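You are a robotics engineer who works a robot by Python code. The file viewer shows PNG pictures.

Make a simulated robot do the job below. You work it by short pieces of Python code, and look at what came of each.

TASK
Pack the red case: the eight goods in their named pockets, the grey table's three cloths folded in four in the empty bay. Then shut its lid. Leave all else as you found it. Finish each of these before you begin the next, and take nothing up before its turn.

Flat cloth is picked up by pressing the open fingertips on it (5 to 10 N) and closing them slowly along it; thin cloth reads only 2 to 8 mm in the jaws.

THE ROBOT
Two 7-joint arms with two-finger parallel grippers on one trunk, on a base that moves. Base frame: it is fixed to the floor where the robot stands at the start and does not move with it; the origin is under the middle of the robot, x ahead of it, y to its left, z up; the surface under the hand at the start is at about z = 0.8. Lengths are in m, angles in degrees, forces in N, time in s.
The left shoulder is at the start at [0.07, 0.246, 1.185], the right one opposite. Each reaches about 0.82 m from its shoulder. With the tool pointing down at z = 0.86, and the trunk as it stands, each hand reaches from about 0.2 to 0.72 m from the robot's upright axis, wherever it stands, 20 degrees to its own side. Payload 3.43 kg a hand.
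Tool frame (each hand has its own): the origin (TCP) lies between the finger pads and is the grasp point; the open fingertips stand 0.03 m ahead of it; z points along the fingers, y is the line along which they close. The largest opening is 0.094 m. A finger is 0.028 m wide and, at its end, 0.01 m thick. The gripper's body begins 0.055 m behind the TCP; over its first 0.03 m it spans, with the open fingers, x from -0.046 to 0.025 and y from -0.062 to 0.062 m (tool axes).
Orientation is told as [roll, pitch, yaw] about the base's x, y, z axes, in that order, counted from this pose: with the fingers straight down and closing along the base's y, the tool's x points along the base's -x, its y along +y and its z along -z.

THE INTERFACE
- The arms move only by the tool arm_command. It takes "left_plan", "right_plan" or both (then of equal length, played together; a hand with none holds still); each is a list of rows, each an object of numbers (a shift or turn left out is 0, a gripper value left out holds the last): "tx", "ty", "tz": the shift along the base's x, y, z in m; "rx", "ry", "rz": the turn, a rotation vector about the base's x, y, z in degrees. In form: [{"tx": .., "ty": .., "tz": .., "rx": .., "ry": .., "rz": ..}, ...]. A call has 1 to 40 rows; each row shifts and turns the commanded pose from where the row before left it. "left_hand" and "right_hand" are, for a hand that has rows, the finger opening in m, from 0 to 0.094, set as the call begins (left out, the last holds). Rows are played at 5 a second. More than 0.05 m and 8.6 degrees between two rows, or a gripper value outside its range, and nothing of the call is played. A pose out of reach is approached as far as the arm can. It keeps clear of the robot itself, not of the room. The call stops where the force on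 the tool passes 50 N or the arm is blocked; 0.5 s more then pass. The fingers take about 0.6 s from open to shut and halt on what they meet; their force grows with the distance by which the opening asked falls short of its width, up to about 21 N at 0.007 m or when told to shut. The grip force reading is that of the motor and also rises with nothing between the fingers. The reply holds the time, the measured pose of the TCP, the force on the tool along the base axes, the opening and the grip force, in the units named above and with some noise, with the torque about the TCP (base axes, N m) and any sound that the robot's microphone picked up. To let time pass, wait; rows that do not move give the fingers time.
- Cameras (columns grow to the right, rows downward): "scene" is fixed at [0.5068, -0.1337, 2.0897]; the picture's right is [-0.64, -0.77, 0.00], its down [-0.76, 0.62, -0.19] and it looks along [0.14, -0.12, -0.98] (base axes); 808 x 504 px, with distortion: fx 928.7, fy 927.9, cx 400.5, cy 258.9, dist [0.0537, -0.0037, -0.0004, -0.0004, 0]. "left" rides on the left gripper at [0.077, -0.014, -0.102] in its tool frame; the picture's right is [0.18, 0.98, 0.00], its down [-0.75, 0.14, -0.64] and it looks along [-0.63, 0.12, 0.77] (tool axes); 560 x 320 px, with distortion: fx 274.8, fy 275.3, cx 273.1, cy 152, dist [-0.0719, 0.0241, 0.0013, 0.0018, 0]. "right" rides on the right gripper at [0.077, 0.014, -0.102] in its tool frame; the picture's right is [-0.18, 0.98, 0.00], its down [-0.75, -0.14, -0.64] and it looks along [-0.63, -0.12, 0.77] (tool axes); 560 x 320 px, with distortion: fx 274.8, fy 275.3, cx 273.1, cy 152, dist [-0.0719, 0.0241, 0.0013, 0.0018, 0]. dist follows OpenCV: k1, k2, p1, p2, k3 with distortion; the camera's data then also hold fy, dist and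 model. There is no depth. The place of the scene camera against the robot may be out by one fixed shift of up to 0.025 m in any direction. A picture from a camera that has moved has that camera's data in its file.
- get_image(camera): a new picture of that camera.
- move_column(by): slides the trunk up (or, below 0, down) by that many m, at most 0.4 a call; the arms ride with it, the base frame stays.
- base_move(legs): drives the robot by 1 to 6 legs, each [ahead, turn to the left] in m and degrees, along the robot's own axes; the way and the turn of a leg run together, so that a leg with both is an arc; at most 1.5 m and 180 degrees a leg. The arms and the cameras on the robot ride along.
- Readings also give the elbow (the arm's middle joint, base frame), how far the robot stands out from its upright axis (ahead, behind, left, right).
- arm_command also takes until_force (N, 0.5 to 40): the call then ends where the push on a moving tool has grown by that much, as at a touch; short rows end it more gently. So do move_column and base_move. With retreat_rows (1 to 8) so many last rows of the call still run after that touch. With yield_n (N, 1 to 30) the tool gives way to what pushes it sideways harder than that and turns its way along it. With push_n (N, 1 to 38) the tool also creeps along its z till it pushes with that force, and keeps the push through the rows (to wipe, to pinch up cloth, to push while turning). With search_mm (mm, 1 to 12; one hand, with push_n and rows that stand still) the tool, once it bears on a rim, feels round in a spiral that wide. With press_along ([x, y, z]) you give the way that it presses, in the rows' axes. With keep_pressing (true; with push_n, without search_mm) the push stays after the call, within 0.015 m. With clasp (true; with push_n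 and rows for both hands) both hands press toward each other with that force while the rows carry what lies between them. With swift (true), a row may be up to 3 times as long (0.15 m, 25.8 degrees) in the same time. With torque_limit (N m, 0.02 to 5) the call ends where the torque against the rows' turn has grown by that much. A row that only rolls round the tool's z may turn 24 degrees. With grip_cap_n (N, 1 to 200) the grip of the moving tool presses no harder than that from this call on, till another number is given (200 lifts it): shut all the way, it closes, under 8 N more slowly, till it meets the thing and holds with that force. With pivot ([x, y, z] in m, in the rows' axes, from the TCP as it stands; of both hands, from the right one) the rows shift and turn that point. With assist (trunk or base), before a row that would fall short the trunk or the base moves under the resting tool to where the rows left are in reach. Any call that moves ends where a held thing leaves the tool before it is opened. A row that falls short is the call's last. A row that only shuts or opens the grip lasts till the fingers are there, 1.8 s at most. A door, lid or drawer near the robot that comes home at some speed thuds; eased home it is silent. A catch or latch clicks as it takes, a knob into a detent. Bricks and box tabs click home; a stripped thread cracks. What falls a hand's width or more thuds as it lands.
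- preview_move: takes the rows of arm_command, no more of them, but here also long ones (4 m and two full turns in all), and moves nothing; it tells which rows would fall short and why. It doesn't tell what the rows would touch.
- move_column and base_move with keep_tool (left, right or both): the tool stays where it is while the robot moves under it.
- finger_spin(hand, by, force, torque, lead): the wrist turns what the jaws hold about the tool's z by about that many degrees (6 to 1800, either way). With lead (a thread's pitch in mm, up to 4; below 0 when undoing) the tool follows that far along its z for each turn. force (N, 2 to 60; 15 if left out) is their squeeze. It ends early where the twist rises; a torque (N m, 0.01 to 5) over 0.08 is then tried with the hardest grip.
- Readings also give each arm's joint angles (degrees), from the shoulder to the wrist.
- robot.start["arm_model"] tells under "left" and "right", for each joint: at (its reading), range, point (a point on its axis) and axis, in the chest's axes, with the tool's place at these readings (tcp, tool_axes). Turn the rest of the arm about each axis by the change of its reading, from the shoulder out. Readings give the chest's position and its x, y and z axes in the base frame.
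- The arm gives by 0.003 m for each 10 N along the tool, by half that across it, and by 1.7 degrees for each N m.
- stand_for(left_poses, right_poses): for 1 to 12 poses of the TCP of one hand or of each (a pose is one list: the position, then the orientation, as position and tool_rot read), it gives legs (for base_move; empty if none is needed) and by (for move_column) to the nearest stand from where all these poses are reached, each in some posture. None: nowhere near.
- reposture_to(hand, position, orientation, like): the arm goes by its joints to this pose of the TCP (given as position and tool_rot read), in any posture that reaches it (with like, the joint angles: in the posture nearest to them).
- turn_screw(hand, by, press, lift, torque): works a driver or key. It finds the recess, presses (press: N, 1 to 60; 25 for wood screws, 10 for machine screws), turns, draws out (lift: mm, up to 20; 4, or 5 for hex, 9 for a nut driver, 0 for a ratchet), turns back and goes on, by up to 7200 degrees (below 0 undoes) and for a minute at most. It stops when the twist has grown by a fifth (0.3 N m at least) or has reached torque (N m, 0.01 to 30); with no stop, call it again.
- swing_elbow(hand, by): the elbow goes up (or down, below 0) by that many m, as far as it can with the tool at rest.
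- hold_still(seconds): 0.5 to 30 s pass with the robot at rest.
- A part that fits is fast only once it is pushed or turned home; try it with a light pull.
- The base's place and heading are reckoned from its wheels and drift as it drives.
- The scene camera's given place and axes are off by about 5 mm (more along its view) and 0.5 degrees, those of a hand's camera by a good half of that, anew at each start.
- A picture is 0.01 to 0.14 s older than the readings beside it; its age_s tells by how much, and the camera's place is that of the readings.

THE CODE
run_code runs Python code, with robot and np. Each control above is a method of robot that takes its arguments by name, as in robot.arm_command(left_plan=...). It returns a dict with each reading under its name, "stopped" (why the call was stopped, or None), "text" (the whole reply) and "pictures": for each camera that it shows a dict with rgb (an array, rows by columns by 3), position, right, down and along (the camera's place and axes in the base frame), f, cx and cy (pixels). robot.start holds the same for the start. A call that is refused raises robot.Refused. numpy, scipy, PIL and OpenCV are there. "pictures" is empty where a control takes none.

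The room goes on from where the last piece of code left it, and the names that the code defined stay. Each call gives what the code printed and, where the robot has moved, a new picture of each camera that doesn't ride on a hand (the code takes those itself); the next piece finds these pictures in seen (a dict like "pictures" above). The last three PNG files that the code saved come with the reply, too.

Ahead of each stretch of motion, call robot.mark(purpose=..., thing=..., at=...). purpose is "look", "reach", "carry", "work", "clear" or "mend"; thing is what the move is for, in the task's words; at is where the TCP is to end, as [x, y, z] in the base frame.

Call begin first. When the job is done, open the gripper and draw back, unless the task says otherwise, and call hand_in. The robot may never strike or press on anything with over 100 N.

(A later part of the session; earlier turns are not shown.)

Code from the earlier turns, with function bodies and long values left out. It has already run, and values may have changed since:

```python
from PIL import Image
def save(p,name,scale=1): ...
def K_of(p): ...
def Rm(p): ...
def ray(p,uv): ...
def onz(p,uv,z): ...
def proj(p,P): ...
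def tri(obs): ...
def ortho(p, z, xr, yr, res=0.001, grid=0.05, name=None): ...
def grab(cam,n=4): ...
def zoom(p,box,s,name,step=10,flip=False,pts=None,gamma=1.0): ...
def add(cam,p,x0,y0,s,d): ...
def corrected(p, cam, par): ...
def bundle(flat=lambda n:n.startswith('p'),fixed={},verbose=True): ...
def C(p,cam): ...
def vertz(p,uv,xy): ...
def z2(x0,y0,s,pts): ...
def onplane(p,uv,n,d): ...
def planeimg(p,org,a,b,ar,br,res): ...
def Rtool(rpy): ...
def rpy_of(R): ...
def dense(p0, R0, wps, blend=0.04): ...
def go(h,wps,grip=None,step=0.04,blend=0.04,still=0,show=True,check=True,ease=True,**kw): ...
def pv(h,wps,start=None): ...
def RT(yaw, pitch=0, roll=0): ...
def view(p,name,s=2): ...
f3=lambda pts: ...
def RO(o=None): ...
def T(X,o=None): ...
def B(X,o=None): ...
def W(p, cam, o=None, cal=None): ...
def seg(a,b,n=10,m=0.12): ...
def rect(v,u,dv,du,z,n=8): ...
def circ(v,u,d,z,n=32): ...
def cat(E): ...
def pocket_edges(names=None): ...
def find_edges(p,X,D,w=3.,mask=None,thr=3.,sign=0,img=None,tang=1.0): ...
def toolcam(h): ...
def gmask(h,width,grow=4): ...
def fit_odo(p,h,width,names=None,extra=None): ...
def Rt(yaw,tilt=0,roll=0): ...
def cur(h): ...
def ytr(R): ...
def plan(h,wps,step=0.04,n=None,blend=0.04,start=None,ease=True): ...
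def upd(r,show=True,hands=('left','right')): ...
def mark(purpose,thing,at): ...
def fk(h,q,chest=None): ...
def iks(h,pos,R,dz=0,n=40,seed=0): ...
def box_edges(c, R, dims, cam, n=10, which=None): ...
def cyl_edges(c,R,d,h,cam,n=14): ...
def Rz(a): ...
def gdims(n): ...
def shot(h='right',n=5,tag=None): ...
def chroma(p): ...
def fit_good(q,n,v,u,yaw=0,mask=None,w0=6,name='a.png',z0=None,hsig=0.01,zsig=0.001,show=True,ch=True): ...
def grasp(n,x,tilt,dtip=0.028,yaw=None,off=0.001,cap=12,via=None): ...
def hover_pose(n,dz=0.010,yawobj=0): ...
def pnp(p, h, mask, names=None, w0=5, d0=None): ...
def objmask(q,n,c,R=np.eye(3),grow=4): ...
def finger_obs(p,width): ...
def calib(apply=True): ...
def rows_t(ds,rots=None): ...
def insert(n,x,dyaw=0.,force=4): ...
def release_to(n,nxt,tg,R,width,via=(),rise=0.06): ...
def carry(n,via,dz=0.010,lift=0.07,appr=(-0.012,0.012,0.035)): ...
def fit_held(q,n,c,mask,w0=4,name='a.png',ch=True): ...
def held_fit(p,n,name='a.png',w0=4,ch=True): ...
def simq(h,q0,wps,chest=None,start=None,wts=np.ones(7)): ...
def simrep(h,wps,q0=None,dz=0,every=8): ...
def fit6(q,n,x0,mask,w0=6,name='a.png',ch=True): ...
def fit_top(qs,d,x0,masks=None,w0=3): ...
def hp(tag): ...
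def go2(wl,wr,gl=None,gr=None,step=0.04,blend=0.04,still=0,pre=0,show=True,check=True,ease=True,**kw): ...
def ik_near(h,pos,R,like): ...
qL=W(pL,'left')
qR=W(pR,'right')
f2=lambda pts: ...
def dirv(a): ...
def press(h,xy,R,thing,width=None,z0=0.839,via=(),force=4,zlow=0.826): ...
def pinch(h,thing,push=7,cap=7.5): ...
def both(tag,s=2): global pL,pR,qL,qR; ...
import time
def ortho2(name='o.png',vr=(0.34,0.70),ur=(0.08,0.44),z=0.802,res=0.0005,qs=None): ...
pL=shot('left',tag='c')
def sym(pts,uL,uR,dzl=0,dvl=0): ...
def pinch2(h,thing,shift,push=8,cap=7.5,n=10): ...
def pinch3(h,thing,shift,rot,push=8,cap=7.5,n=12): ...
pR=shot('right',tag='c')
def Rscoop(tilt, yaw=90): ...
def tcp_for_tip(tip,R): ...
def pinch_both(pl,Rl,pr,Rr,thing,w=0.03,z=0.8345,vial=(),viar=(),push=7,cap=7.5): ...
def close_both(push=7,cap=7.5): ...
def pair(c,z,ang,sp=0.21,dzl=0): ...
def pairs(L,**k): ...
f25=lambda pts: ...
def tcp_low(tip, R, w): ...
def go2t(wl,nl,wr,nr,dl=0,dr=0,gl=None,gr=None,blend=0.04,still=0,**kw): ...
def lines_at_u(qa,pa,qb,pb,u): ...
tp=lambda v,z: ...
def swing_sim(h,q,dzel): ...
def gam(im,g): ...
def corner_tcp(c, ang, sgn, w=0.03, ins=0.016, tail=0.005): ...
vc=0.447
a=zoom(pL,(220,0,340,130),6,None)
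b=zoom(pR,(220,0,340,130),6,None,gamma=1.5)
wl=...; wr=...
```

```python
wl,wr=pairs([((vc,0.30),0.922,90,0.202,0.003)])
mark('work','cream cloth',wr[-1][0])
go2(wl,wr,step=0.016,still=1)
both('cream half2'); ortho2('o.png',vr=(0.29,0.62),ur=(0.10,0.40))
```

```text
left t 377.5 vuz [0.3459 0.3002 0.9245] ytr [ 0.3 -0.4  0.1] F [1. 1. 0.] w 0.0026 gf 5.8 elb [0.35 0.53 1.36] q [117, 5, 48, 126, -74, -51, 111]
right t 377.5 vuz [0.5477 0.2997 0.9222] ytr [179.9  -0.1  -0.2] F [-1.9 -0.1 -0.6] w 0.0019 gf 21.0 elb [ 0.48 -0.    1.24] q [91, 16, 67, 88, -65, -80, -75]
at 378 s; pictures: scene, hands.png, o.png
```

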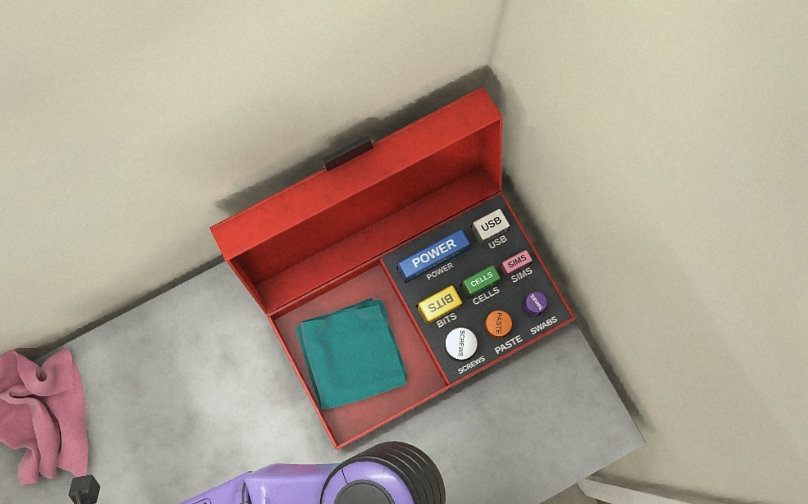

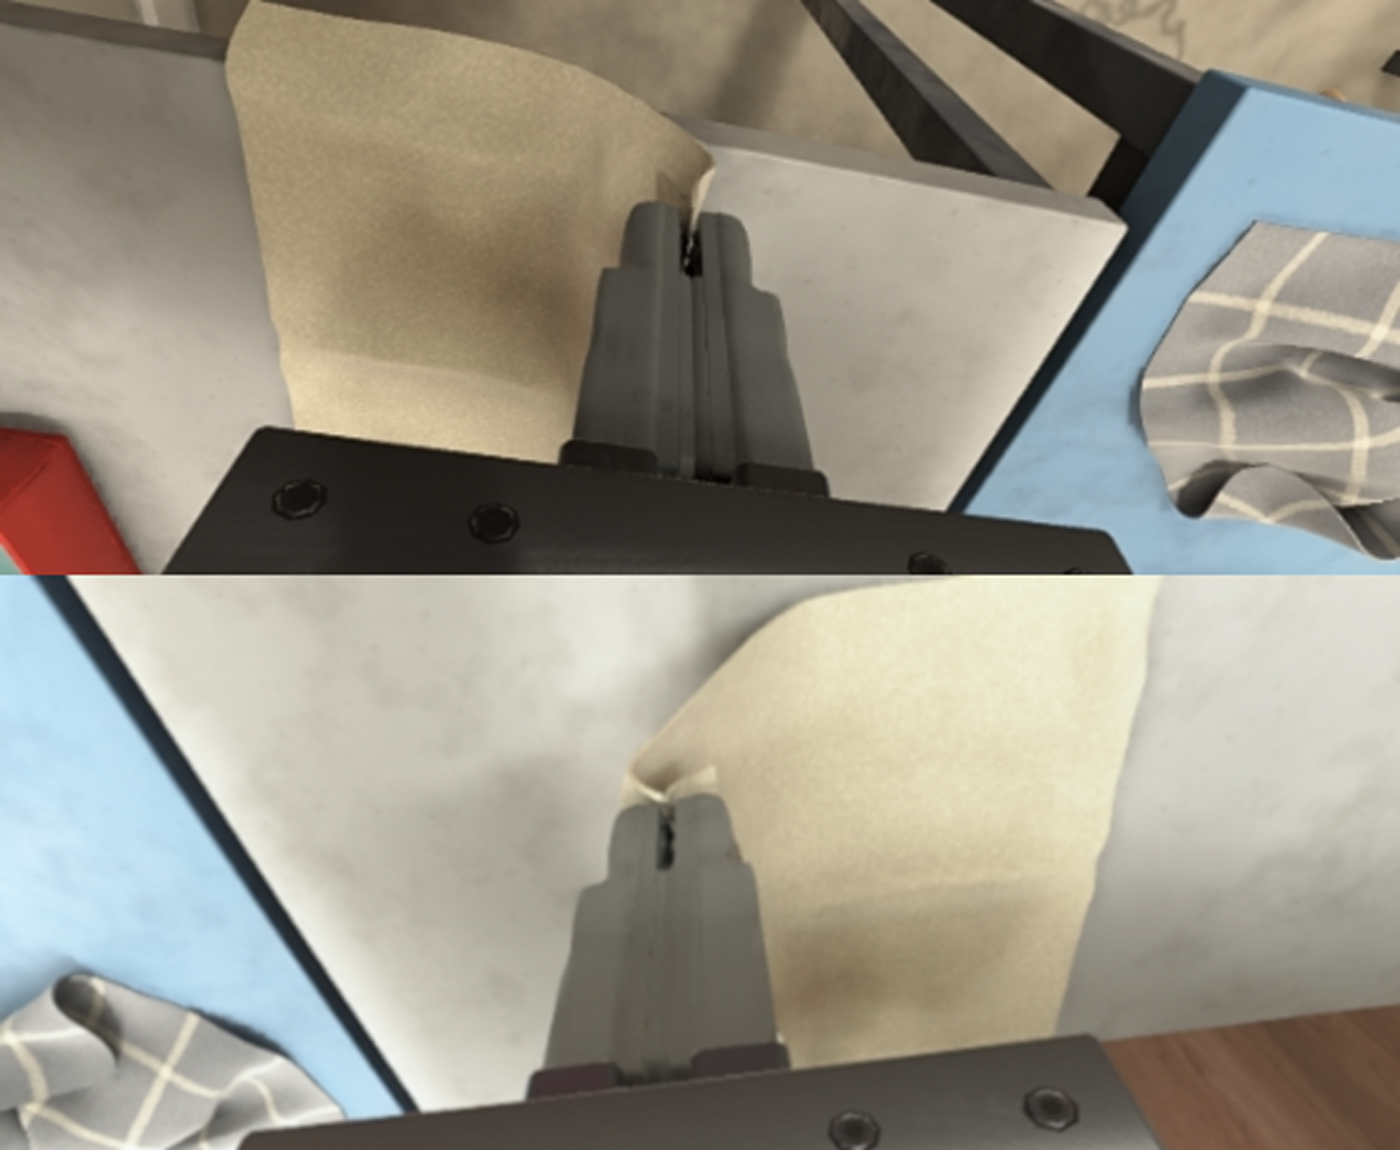

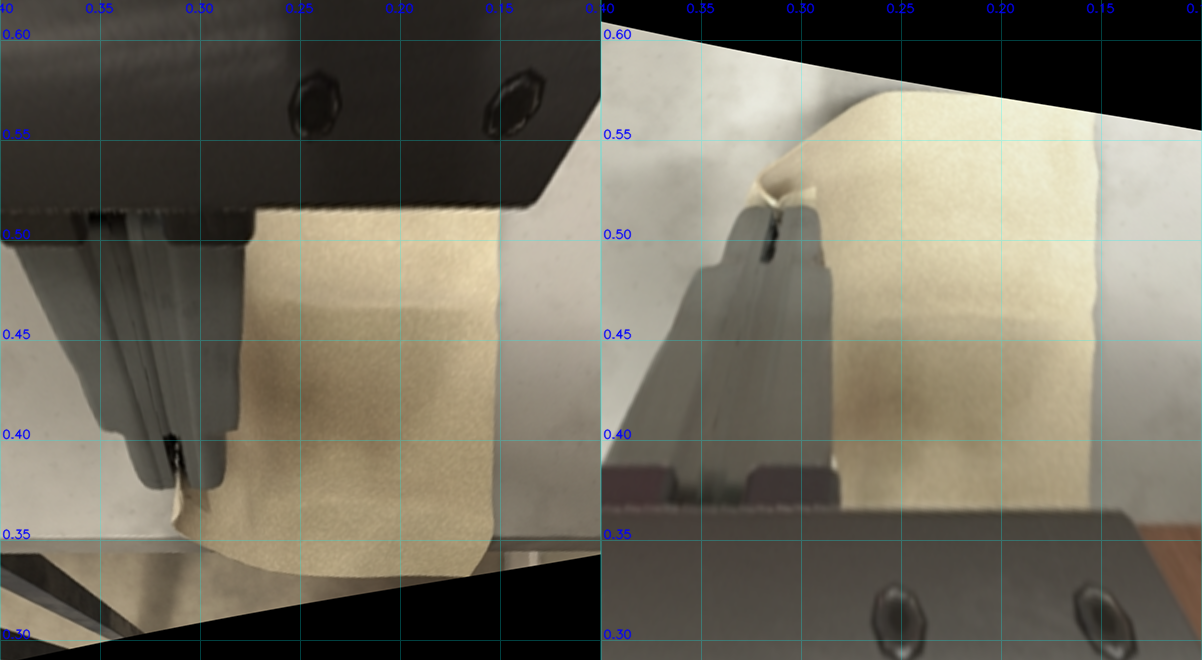

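```python
vc2=0.4495
wl,wr=pairs([((vc2,0.20),0.868,90,0.202,0.001),((vc2,0.172),0.85,90,0.202,0.001),((vc2,0.181),0.8335,90,0.202,0.001)])
mark('work','cream cloth',wr[-1][0])
go2(wl,wr,step=0.015,blend=0.006,still=1)
both('cream folded')
```

```text
left t 380.9 vuz [0.3481 0.1801 0.8345] ytr [0.3 0.1 0. ] F [ 1.  -0.2  0. ] w 0.0026 gf 6.0 elb [0.38 0.45 1.23] q [91, -13, 53, 99, -80, -62, 119]
right t 380.9 vuz [0.5506 0.1811 0.8338] ytr [179.9   0.1   0.2] F [-2.  -0.2  0.8] w 0.0019 gf 21.0 elb [ 0.46 -0.09  1.2 ] q [84, 33, 61, 95, -80, -69, -83]
at 381 s; pictures: scene, hands.png
```

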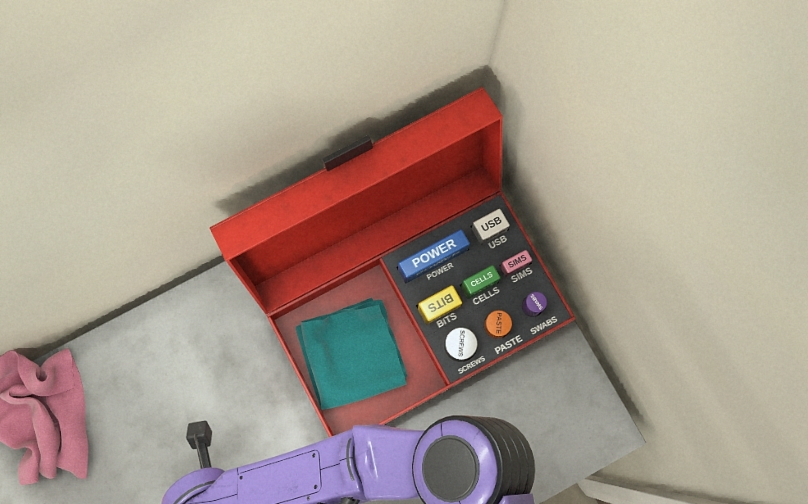

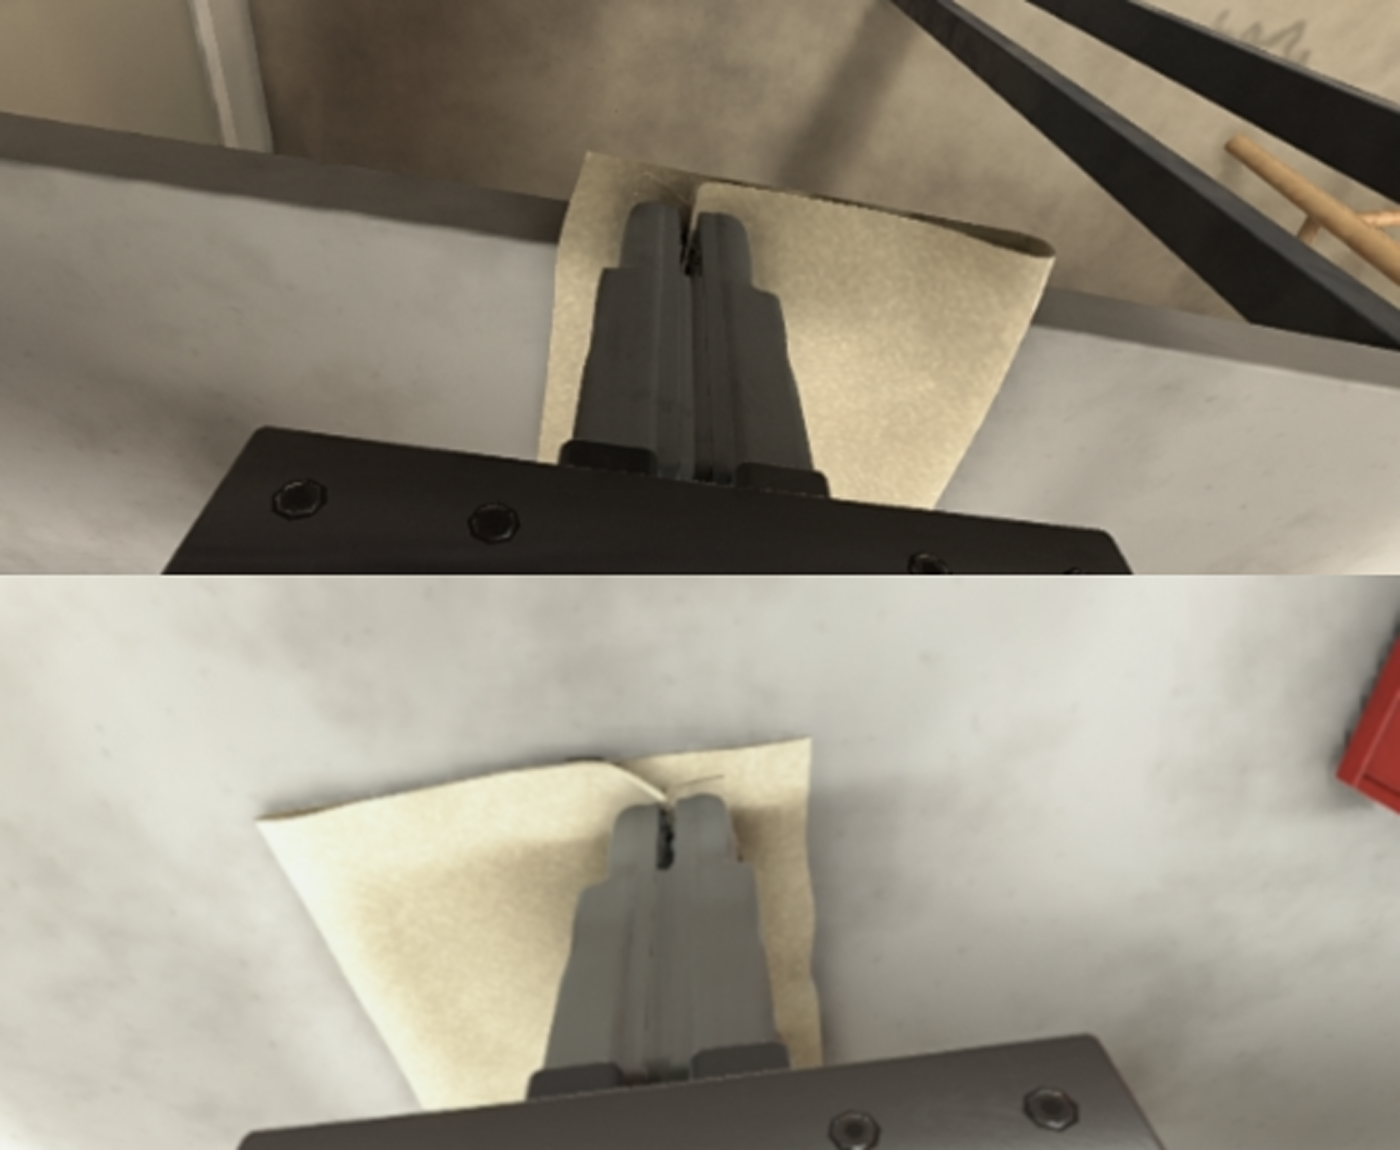

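```python
mark('clear','cream cloth',[0.5506,0.175,0.8325])
upd(robot.arm_command(left_plan=rows_t([(0,0,-0.0025)]),right_plan=rows_t([(0,0,-0.0015)])))
upd(robot.arm_command(left_plan=rows_t([(0,-0.002,0),(0,-0.002,0),(0,0,0)]),right_plan=rows_t([(0.001,-0.003,0),(0.001,-0.003,0),(0,0,0)]),left_hand=0.03,right_hand=0.026,grip_cap_n=200))
both('cream opened')
```

```text
left t 381.4 vuz [0.3481 0.1801 0.8325] ytr [0.2 0.1 0. ] F [1.4 0.3 0.3] w 0.0026 gf 5.7 elb [0.37 0.45 1.23] q [90, -13, 52, 99, -80, -62, 119]
right t 381.4 vuz [0.5505 0.1812 0.8328] ytr [179.9  -0.    0.2] F [-2.1 -0.2  2.7] w 0.0019 gf 21.0 elb [ 0.46 -0.09  1.2 ] q [84, 33, 61, 95, -80, -69, -83]
left t 382.3 vuz [0.3475 0.1762 0.8323] ytr [-0.3  0.1  0. ] F [0.1 0.  0.4] w 0.0296 gf 0.0 elb [0.37 0.44 1.23] q [90, -14, 53, 98, -80, -62, 119]
right t 382.3 vuz [0.5523 0.176  0.8327] ytr [179.9  -0.    0.2] F [-1.   0.   0.6] w 0.0259 gf 0.0 elb [ 0.46 -0.09  1.2 ] q [84, 34, 61, 95, -80, -69, -84]
at 382 s; pictures: scene, hands.png
```

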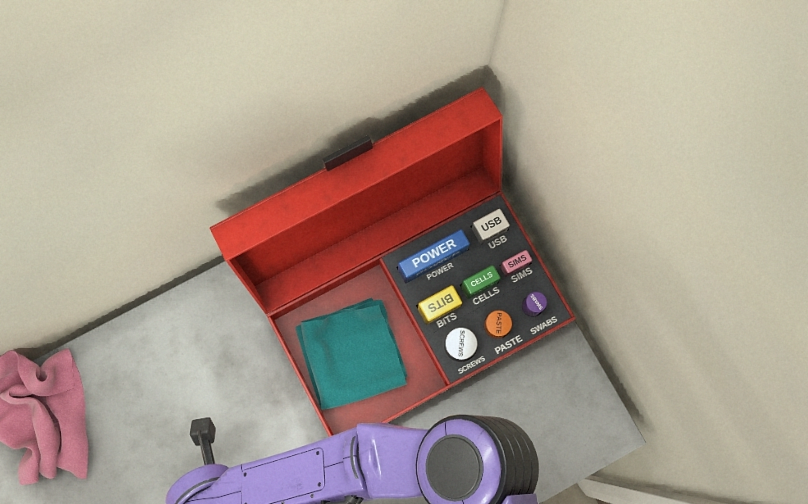

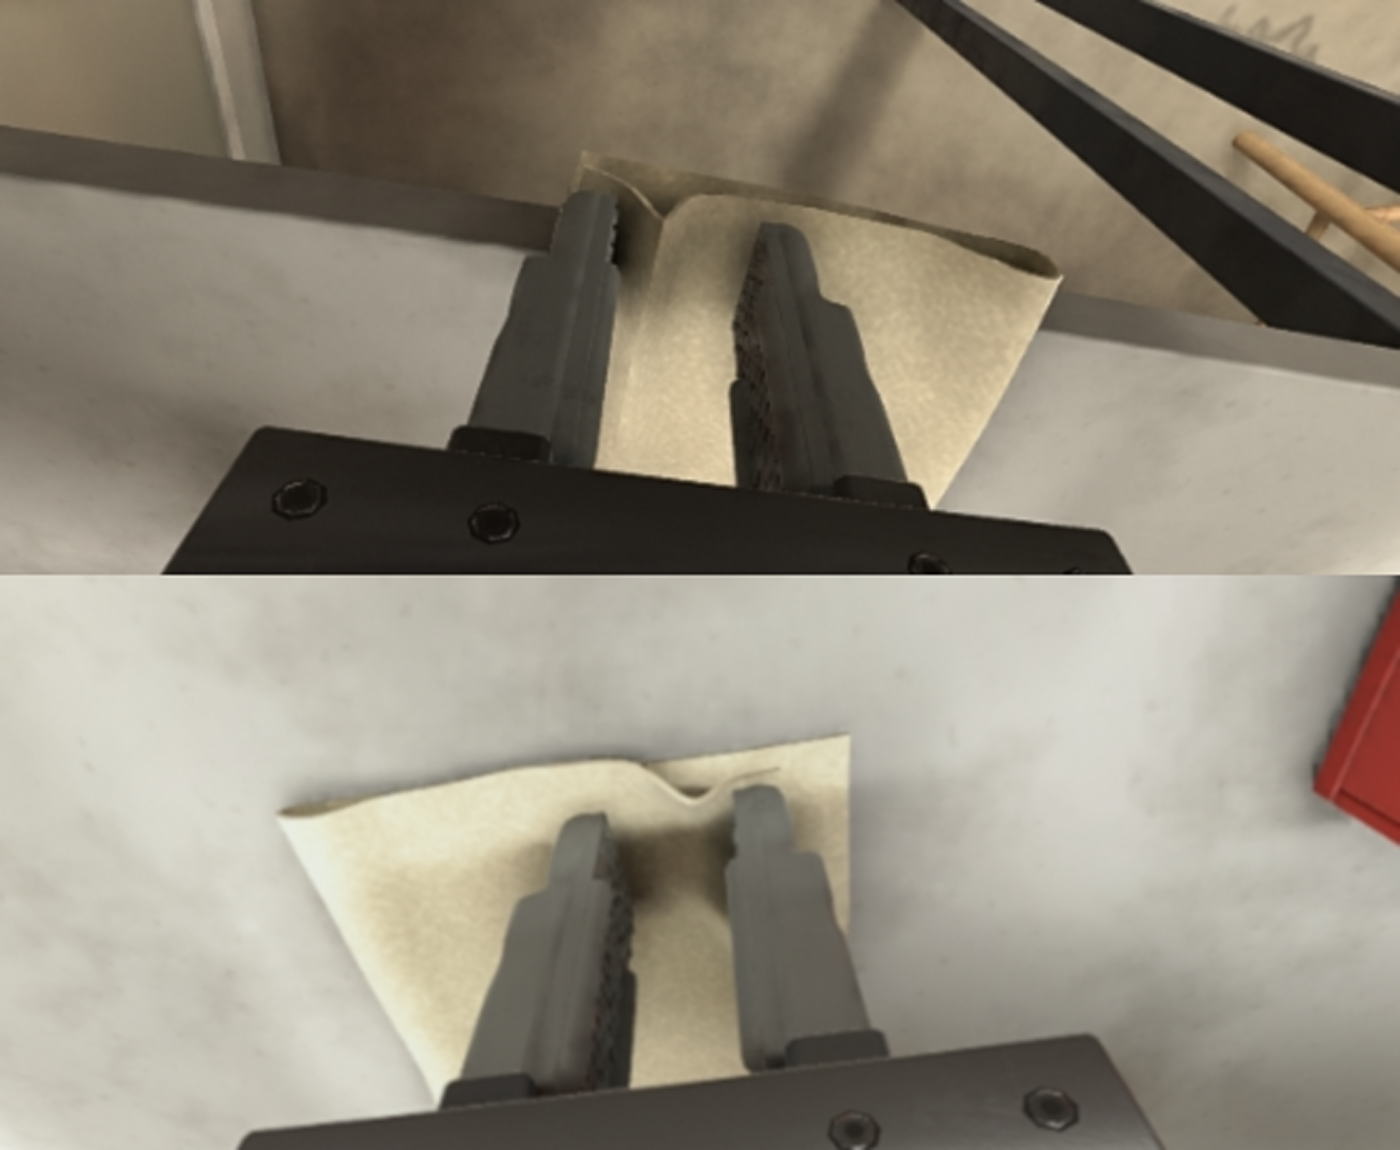

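```python
ortho2('o.png',vr=(0.31,0.60),ur=(0.11,0.31),res=0.0004)
qO=qL
print(onz(qL,f25([[550,248],[1040,330],[1062,278],[585,152]]),0.802),onz(qR,f25([[850,735-575],[278,812-575]]),0.802))
```

```text
[[0.3488 0.1472 0.802 ]
 [0.3496 0.2642 0.802 ]
 [0.3352 0.2618 0.802 ]
 [0.326  0.1527 0.802 ]] [[0.573  0.1375 0.802 ]
 [0.5794 0.2602 0.802 ]]
at 382 s; pictures: o.png
```

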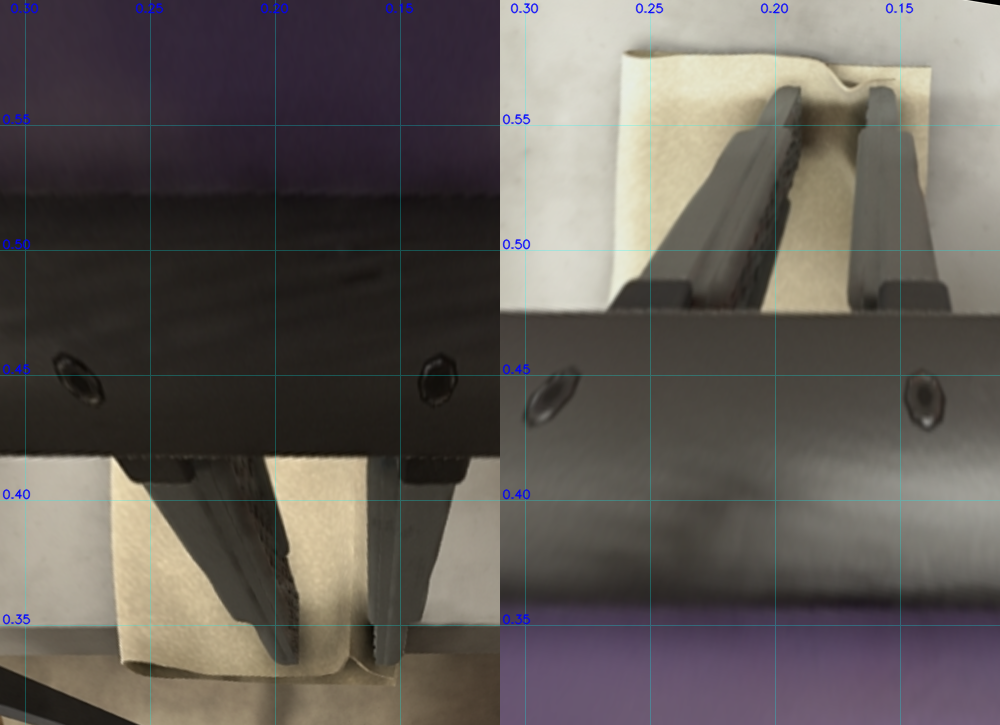

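```python
pl,pr=cur('left')[0],cur('right')[0]
us=0.207; w=0.05; Rs=Rscoop(50)
mark('clear','cream cloth',pr+[0,0,0.03])
go2([(pl+[0,0,0.028],Rt(0))],[(pr+[0,0,0.028],Rt(180))],step=0.015,ease=False)
wl=[([0.352,0.19,0.90],Rt(0)),([0.375,0.27,0.95],Rt(-18)),([0.42,0.41,0.98],Rt(-55)),([0.45,0.48,0.98],Rt(-70))]
wr=[([0.55,0.17,0.895],Rt(170)),([0.53,0.165,0.91],Rt(150)),([0.45,0.18,0.92],Rscoop(15,118)),([0.36,0.20,0.90],Rscoop(38,95)),(tcp_low([0.315,us,0.81],Rs,w),Rs)]
mark('reach','cream cloth',wr[-1][0])
go2t(wl,14,wr,24,gr=w)
both('cream scoop pre')
```

```text
left t 383.1 vuz [0.3478 0.176  0.8601] ytr [ 0.2  0.1 -0.1] F [ 0.2 -0.1 -0.8] w 0.0296 gf 0.1 elb [0.38 0.45 1.25] q [95, -13, 55, 102, -76, -63, 120]
right t 383.1 vuz [0.5526 0.1758 0.86  ] ytr [179.9  -0.    0.2] F [-1.4 -0.1 -1. ] w 0.0259 gf 0.0 elb [ 0.46 -0.1   1.22] q [88, 35, 61, 99, -78, -71, -83]
PREVIEW: right hand would fall short: row 21, 22, 23, 24 (row 21: the arm would meet the robot's body; short by 0.021 m and 5.0 degrees; another posture of the arm reaches the last pose; with assist the robot looks for a place from which the rows are in reach)
Traceback (most recent call last):
  File "code140", line 8, in <module>
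    go2t(wl,14,wr,24,gr=w)
    ~~~~^^^^^^^^^^^^^^^^^^
  File "code105", line 6, in go2t
    if 'every row is in reach' not in t: print('PREVIEW:',t); raise RuntimeError('preview')
                                                              ^^^^^^^^^^^^^^^^^^^^^^^^^^^^^
RuntimeError: preview
at 383 s; pictures: scene
```

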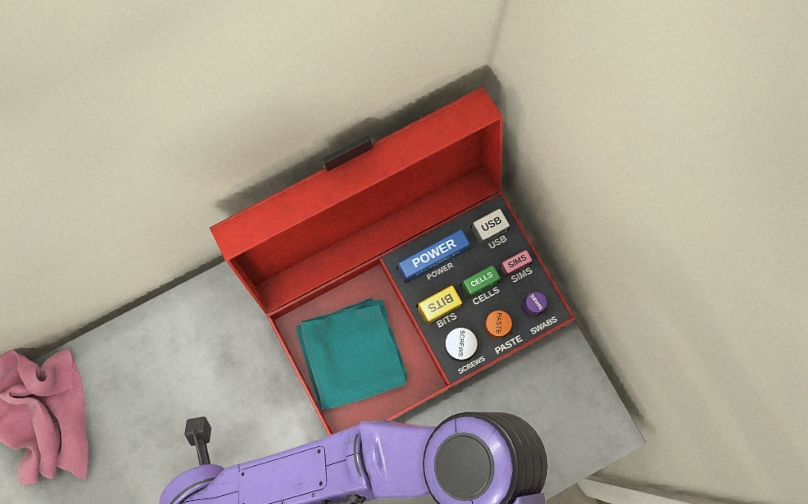

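```python
def test(wl,nl,wr,nr,extra=()):
    z=[dict(tx=0.)]
    a=plan('left',wl,0.04,nl); b=plan('right',wr,0.04,nr)
    if extra: b+=plan('right',list(extra),0.04,8,blend=0.005,start=wr[-1])
    n=max(len(a),len(b)); a+=z*(n-len(a)); b+=z*(n-len(b))
    return robot.preview_move(left_plan=a,right_plan=b)['text'][:170]
for tilt in(50,46,42):
    Rs=Rscoop(tilt); tp=lambda v,z:(tcp_low([v,us,z],Rs,w),Rs)
    wr=[([0.55,0.17,0.89],Rt(170)),([0.53,0.17,0.90],Rt(150)),([0.44,0.19,0.895],Rscoop(8,115)),([0.35,0.205,0.875],Rscoop(28,93)),tp(0.318,0.803)]
    print(tilt,test(wl,14,wr,24,[tp(0.326,0.775),tp(0.346,0.775),tp(0.3465,0.805),tp(0.34,0.803)]))
    simrep('right',wr+[tp(0.326,0.775),tp(0.346,0.775),tp(0.3465,0.805)],every=100)
```

```text
50 every row is in reach
[ 88.  35.  61.  99. -78. -71. -83.] [ 0.46 -0.1   1.22]
[  76.   -5.   37.  122. -101. -135.  122.] [0.44 0.09 1.15]
min elbow u [ 0.456 -0.116  1.251]
46 every row is in reach
[ 88.  35.  61.  99. -78. -71. -83.] [ 0.46 -0.1   1.22]
[  77.   -2.   39.  124. -106. -128.  115.] [0.45 0.08 1.16]
min elbow u [ 0.456 -0.116  1.252]
42 every row is in reach
[ 88.  35.  61.  99. -78. -71. -83.] [ 0.46 -0.1   1.22]
[  79.    1.   40.  125. -109. -122.  109.] [0.46 0.06 1.16]
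min elbow u [ 0.456 -0.116  1.251]
at 383 s; pictures: scene
```

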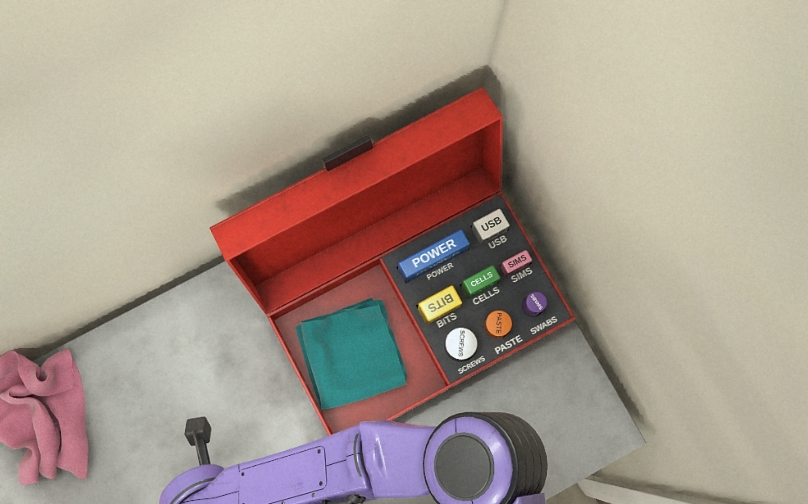

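```python
Rs=Rscoop(48); tp=lambda v,z:(tcp_low([v,us,z],Rs,w),Rs)
wr=[([0.55,0.17,0.89],Rt(170)),([0.53,0.17,0.90],Rt(150)),([0.44,0.19,0.895],Rscoop(8,115)),([0.342,0.205,0.878],Rscoop(28,93)),tp(0.316,0.806)]
mark('reach','cream cloth',wr[-1][0])
go2t(wl,14,wr,24,gr=w,blend=0.03)
both('cream scoop pre'); zoom(pR,(200,0,360,180),6,'z.png',gamma=1.3,pts=proj(qR,np.array([[0.351,u,0.8005] for u in np.arange(0.15,0.27,0.01)])))
```

```text
left t 388.5 vuz [0.4499 0.4806 0.9794] ytr [-70.   -0.    0.1] F [ 0.3  0.4 -0.3] w 0.0296 gf 0.1 elb [0.24 0.72 1.28] q [106, 50, 60, 118, -66, -83, 8]
right t 388.5 vuz [0.3104 0.2071 0.8452] ytr [ 90.1  -0.3 -48.2] F [-1.5 -1.2 -1. ] w 0.05 gf 0.0 elb [0.44 0.1  1.14] q [74, -7, 38, 124, -95, -140, 128]
at 389 s; pictures: scene, hands.png, z.png
```

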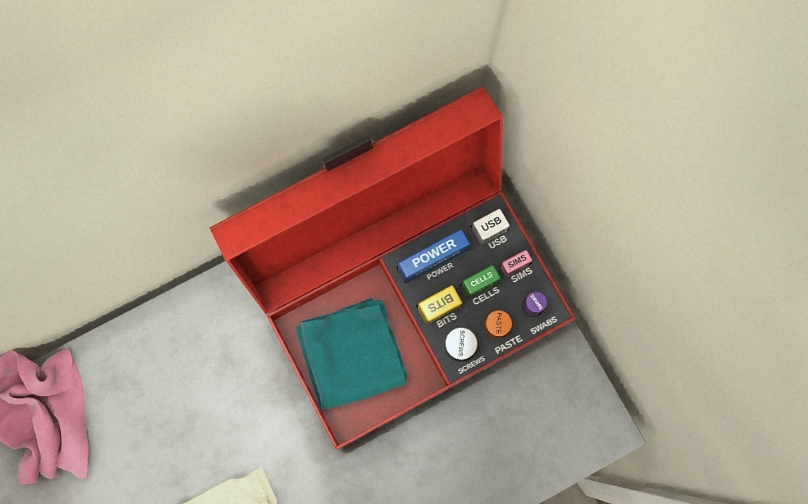

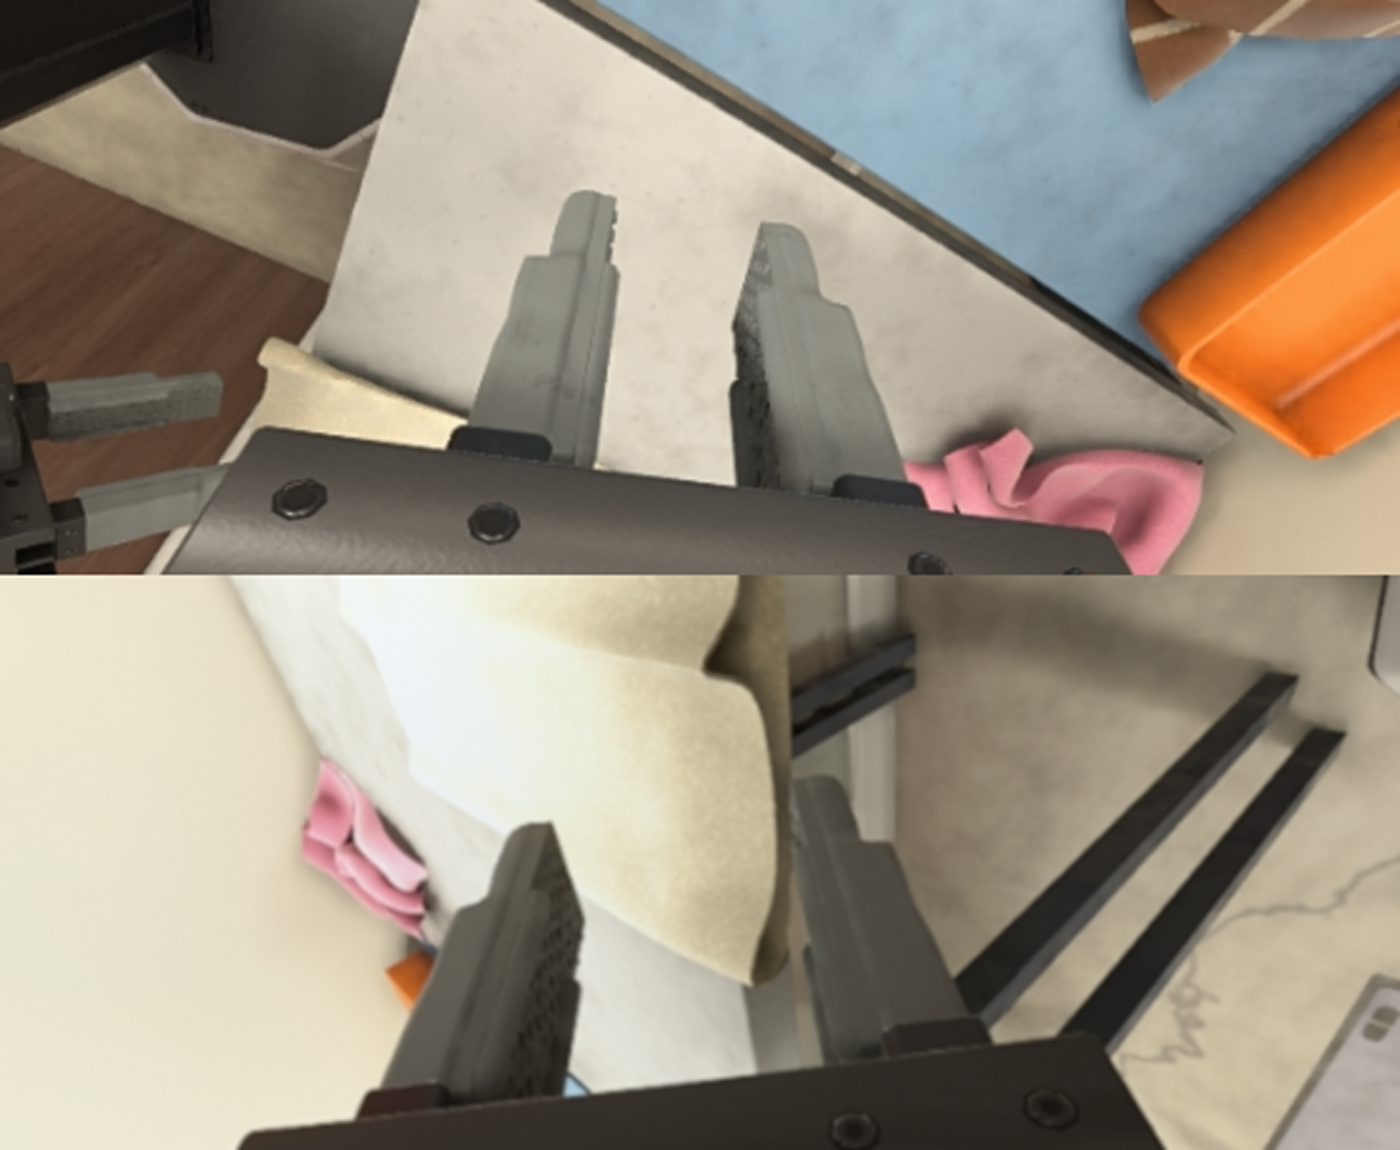

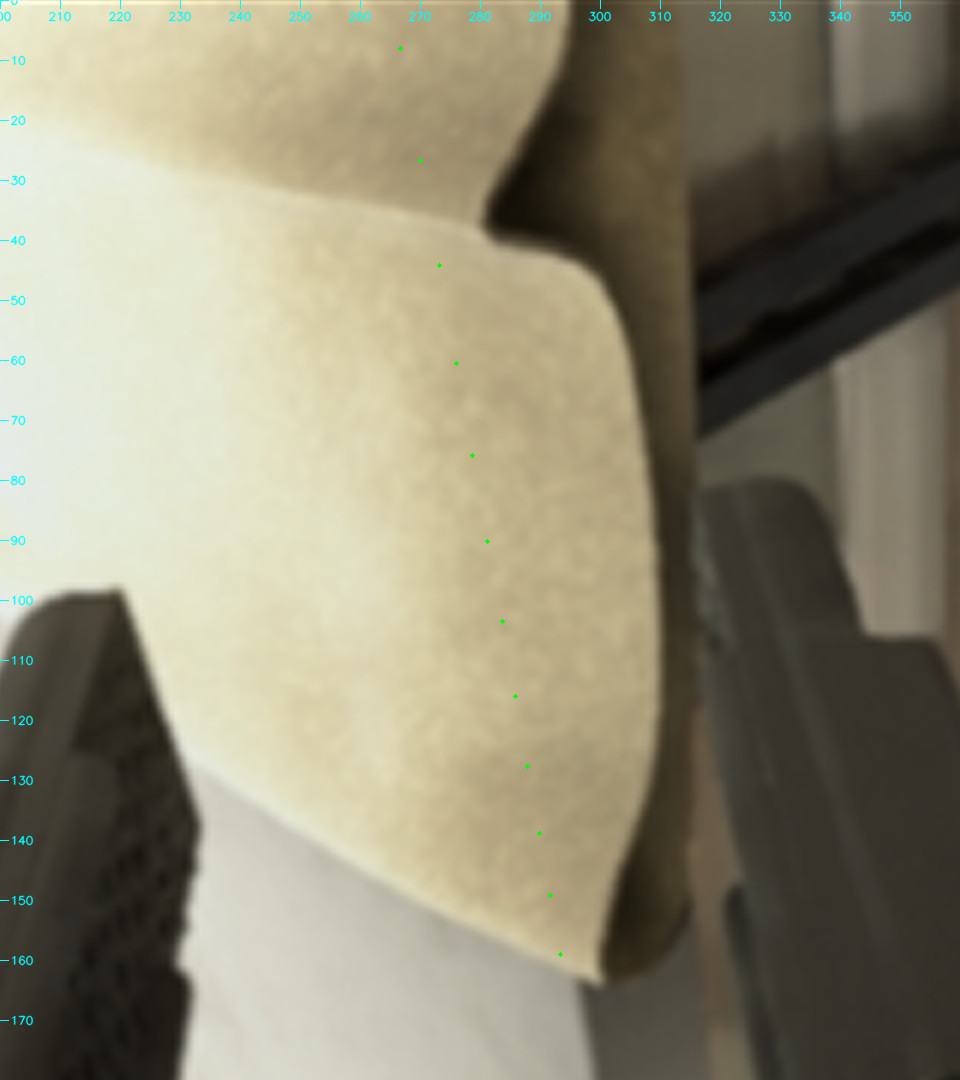

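```python
eb=lines_at_u(qO,f25([[700,176],[900,216]]),qR,[[316,70],[316.5,120]],0.207); et=lines_at_u(qO,f25([[760,196],[880,220]]),qR,[[308,80],[310.3,115]],0.207); print(eb,et)
assert 0.322<eb[0]<0.34 and 0.78<eb[2]<0.805
zl=eb[2]-0.013
mark('reach','cream cloth',tp(0.346,0.804)[0])
go('right',[tp(0.317,zl+0.01),tp(0.324,zl),tp(0.3445,zl+0.001),tp(0.3455,0.805)],step=0.008,blend=0.006,still=1)
both('cream under')
```

```text
[0.3349 0.207  0.7844] [0.3329 0.207  0.7937]
right t 392.0 vuz [0.3401 0.2065 0.8437] ytr [ 90.1  -0.  -47.8] F [-0.5 -0.7 -1.1] w 0.05 gf 0.0 elb [0.45 0.08 1.16] q [77, -3, 39, 124, -103, -133, 119]
at 392 s; pictures: scene, hands.png
```

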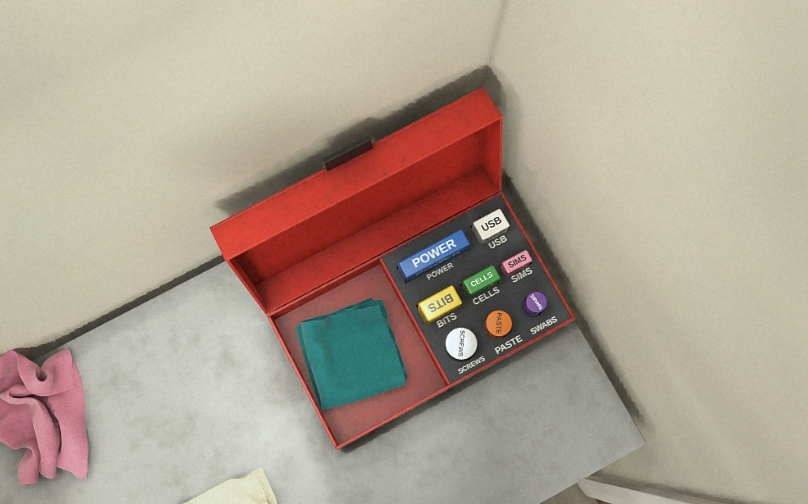

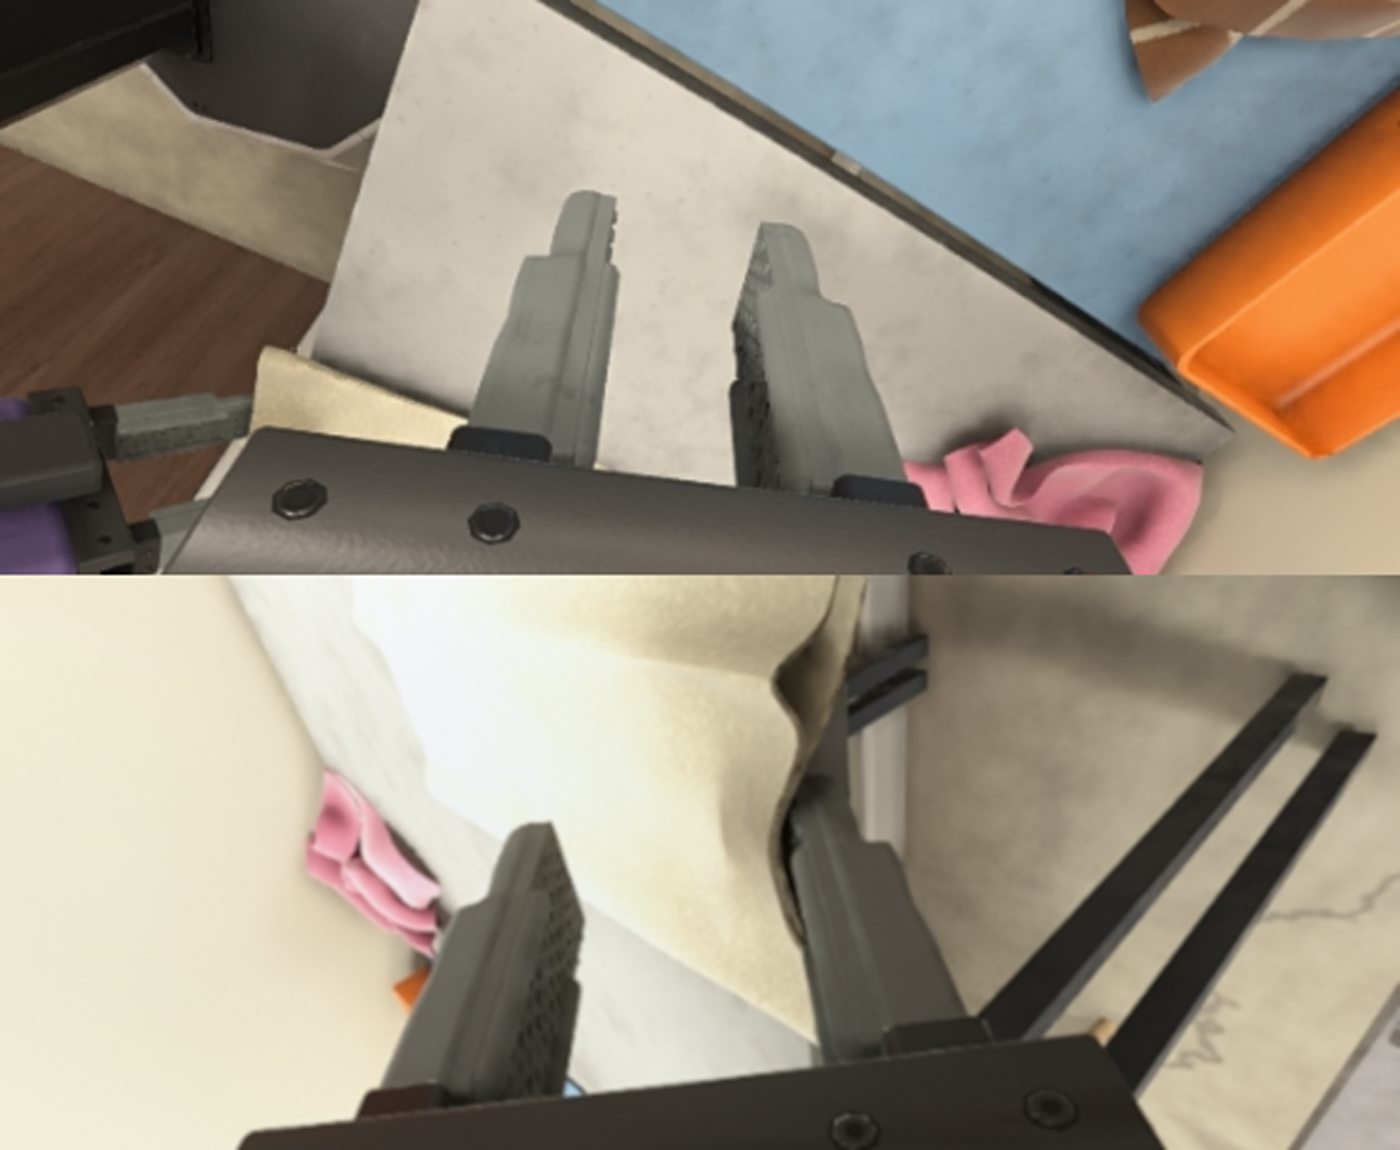

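```python
mark('work','cream cloth',cur('right')[0]+[-0.006,0,-0.002])
upd(robot.arm_command(right_plan=rows_t([(-0.001,0,0),(-0.001,0,0),(-0.001,0,-0.001),(-0.001,0,-0.001),(-0.001,0,0),(-0.001,0,0)]+[(0,0,0)]*6),right_hand=0.0,grip_cap_n=7.5),hands=('right',))
both('cream scoop shut'); zoom(pR,(200,0,340,180),6,'z.png',gamma=1.3)
```

```text
right t 394.9 vuz [0.3341 0.2069 0.8412] ytr [ 90.1   0.2 -47.9] F [-1.2 -0.4 -0.8] w 0.0056 gf 0.7 elb [0.45 0.09 1.15] q [76, -4, 38, 124, -102, -134, 120]
at 395 s; pictures: scene, hands.png, z.png
```

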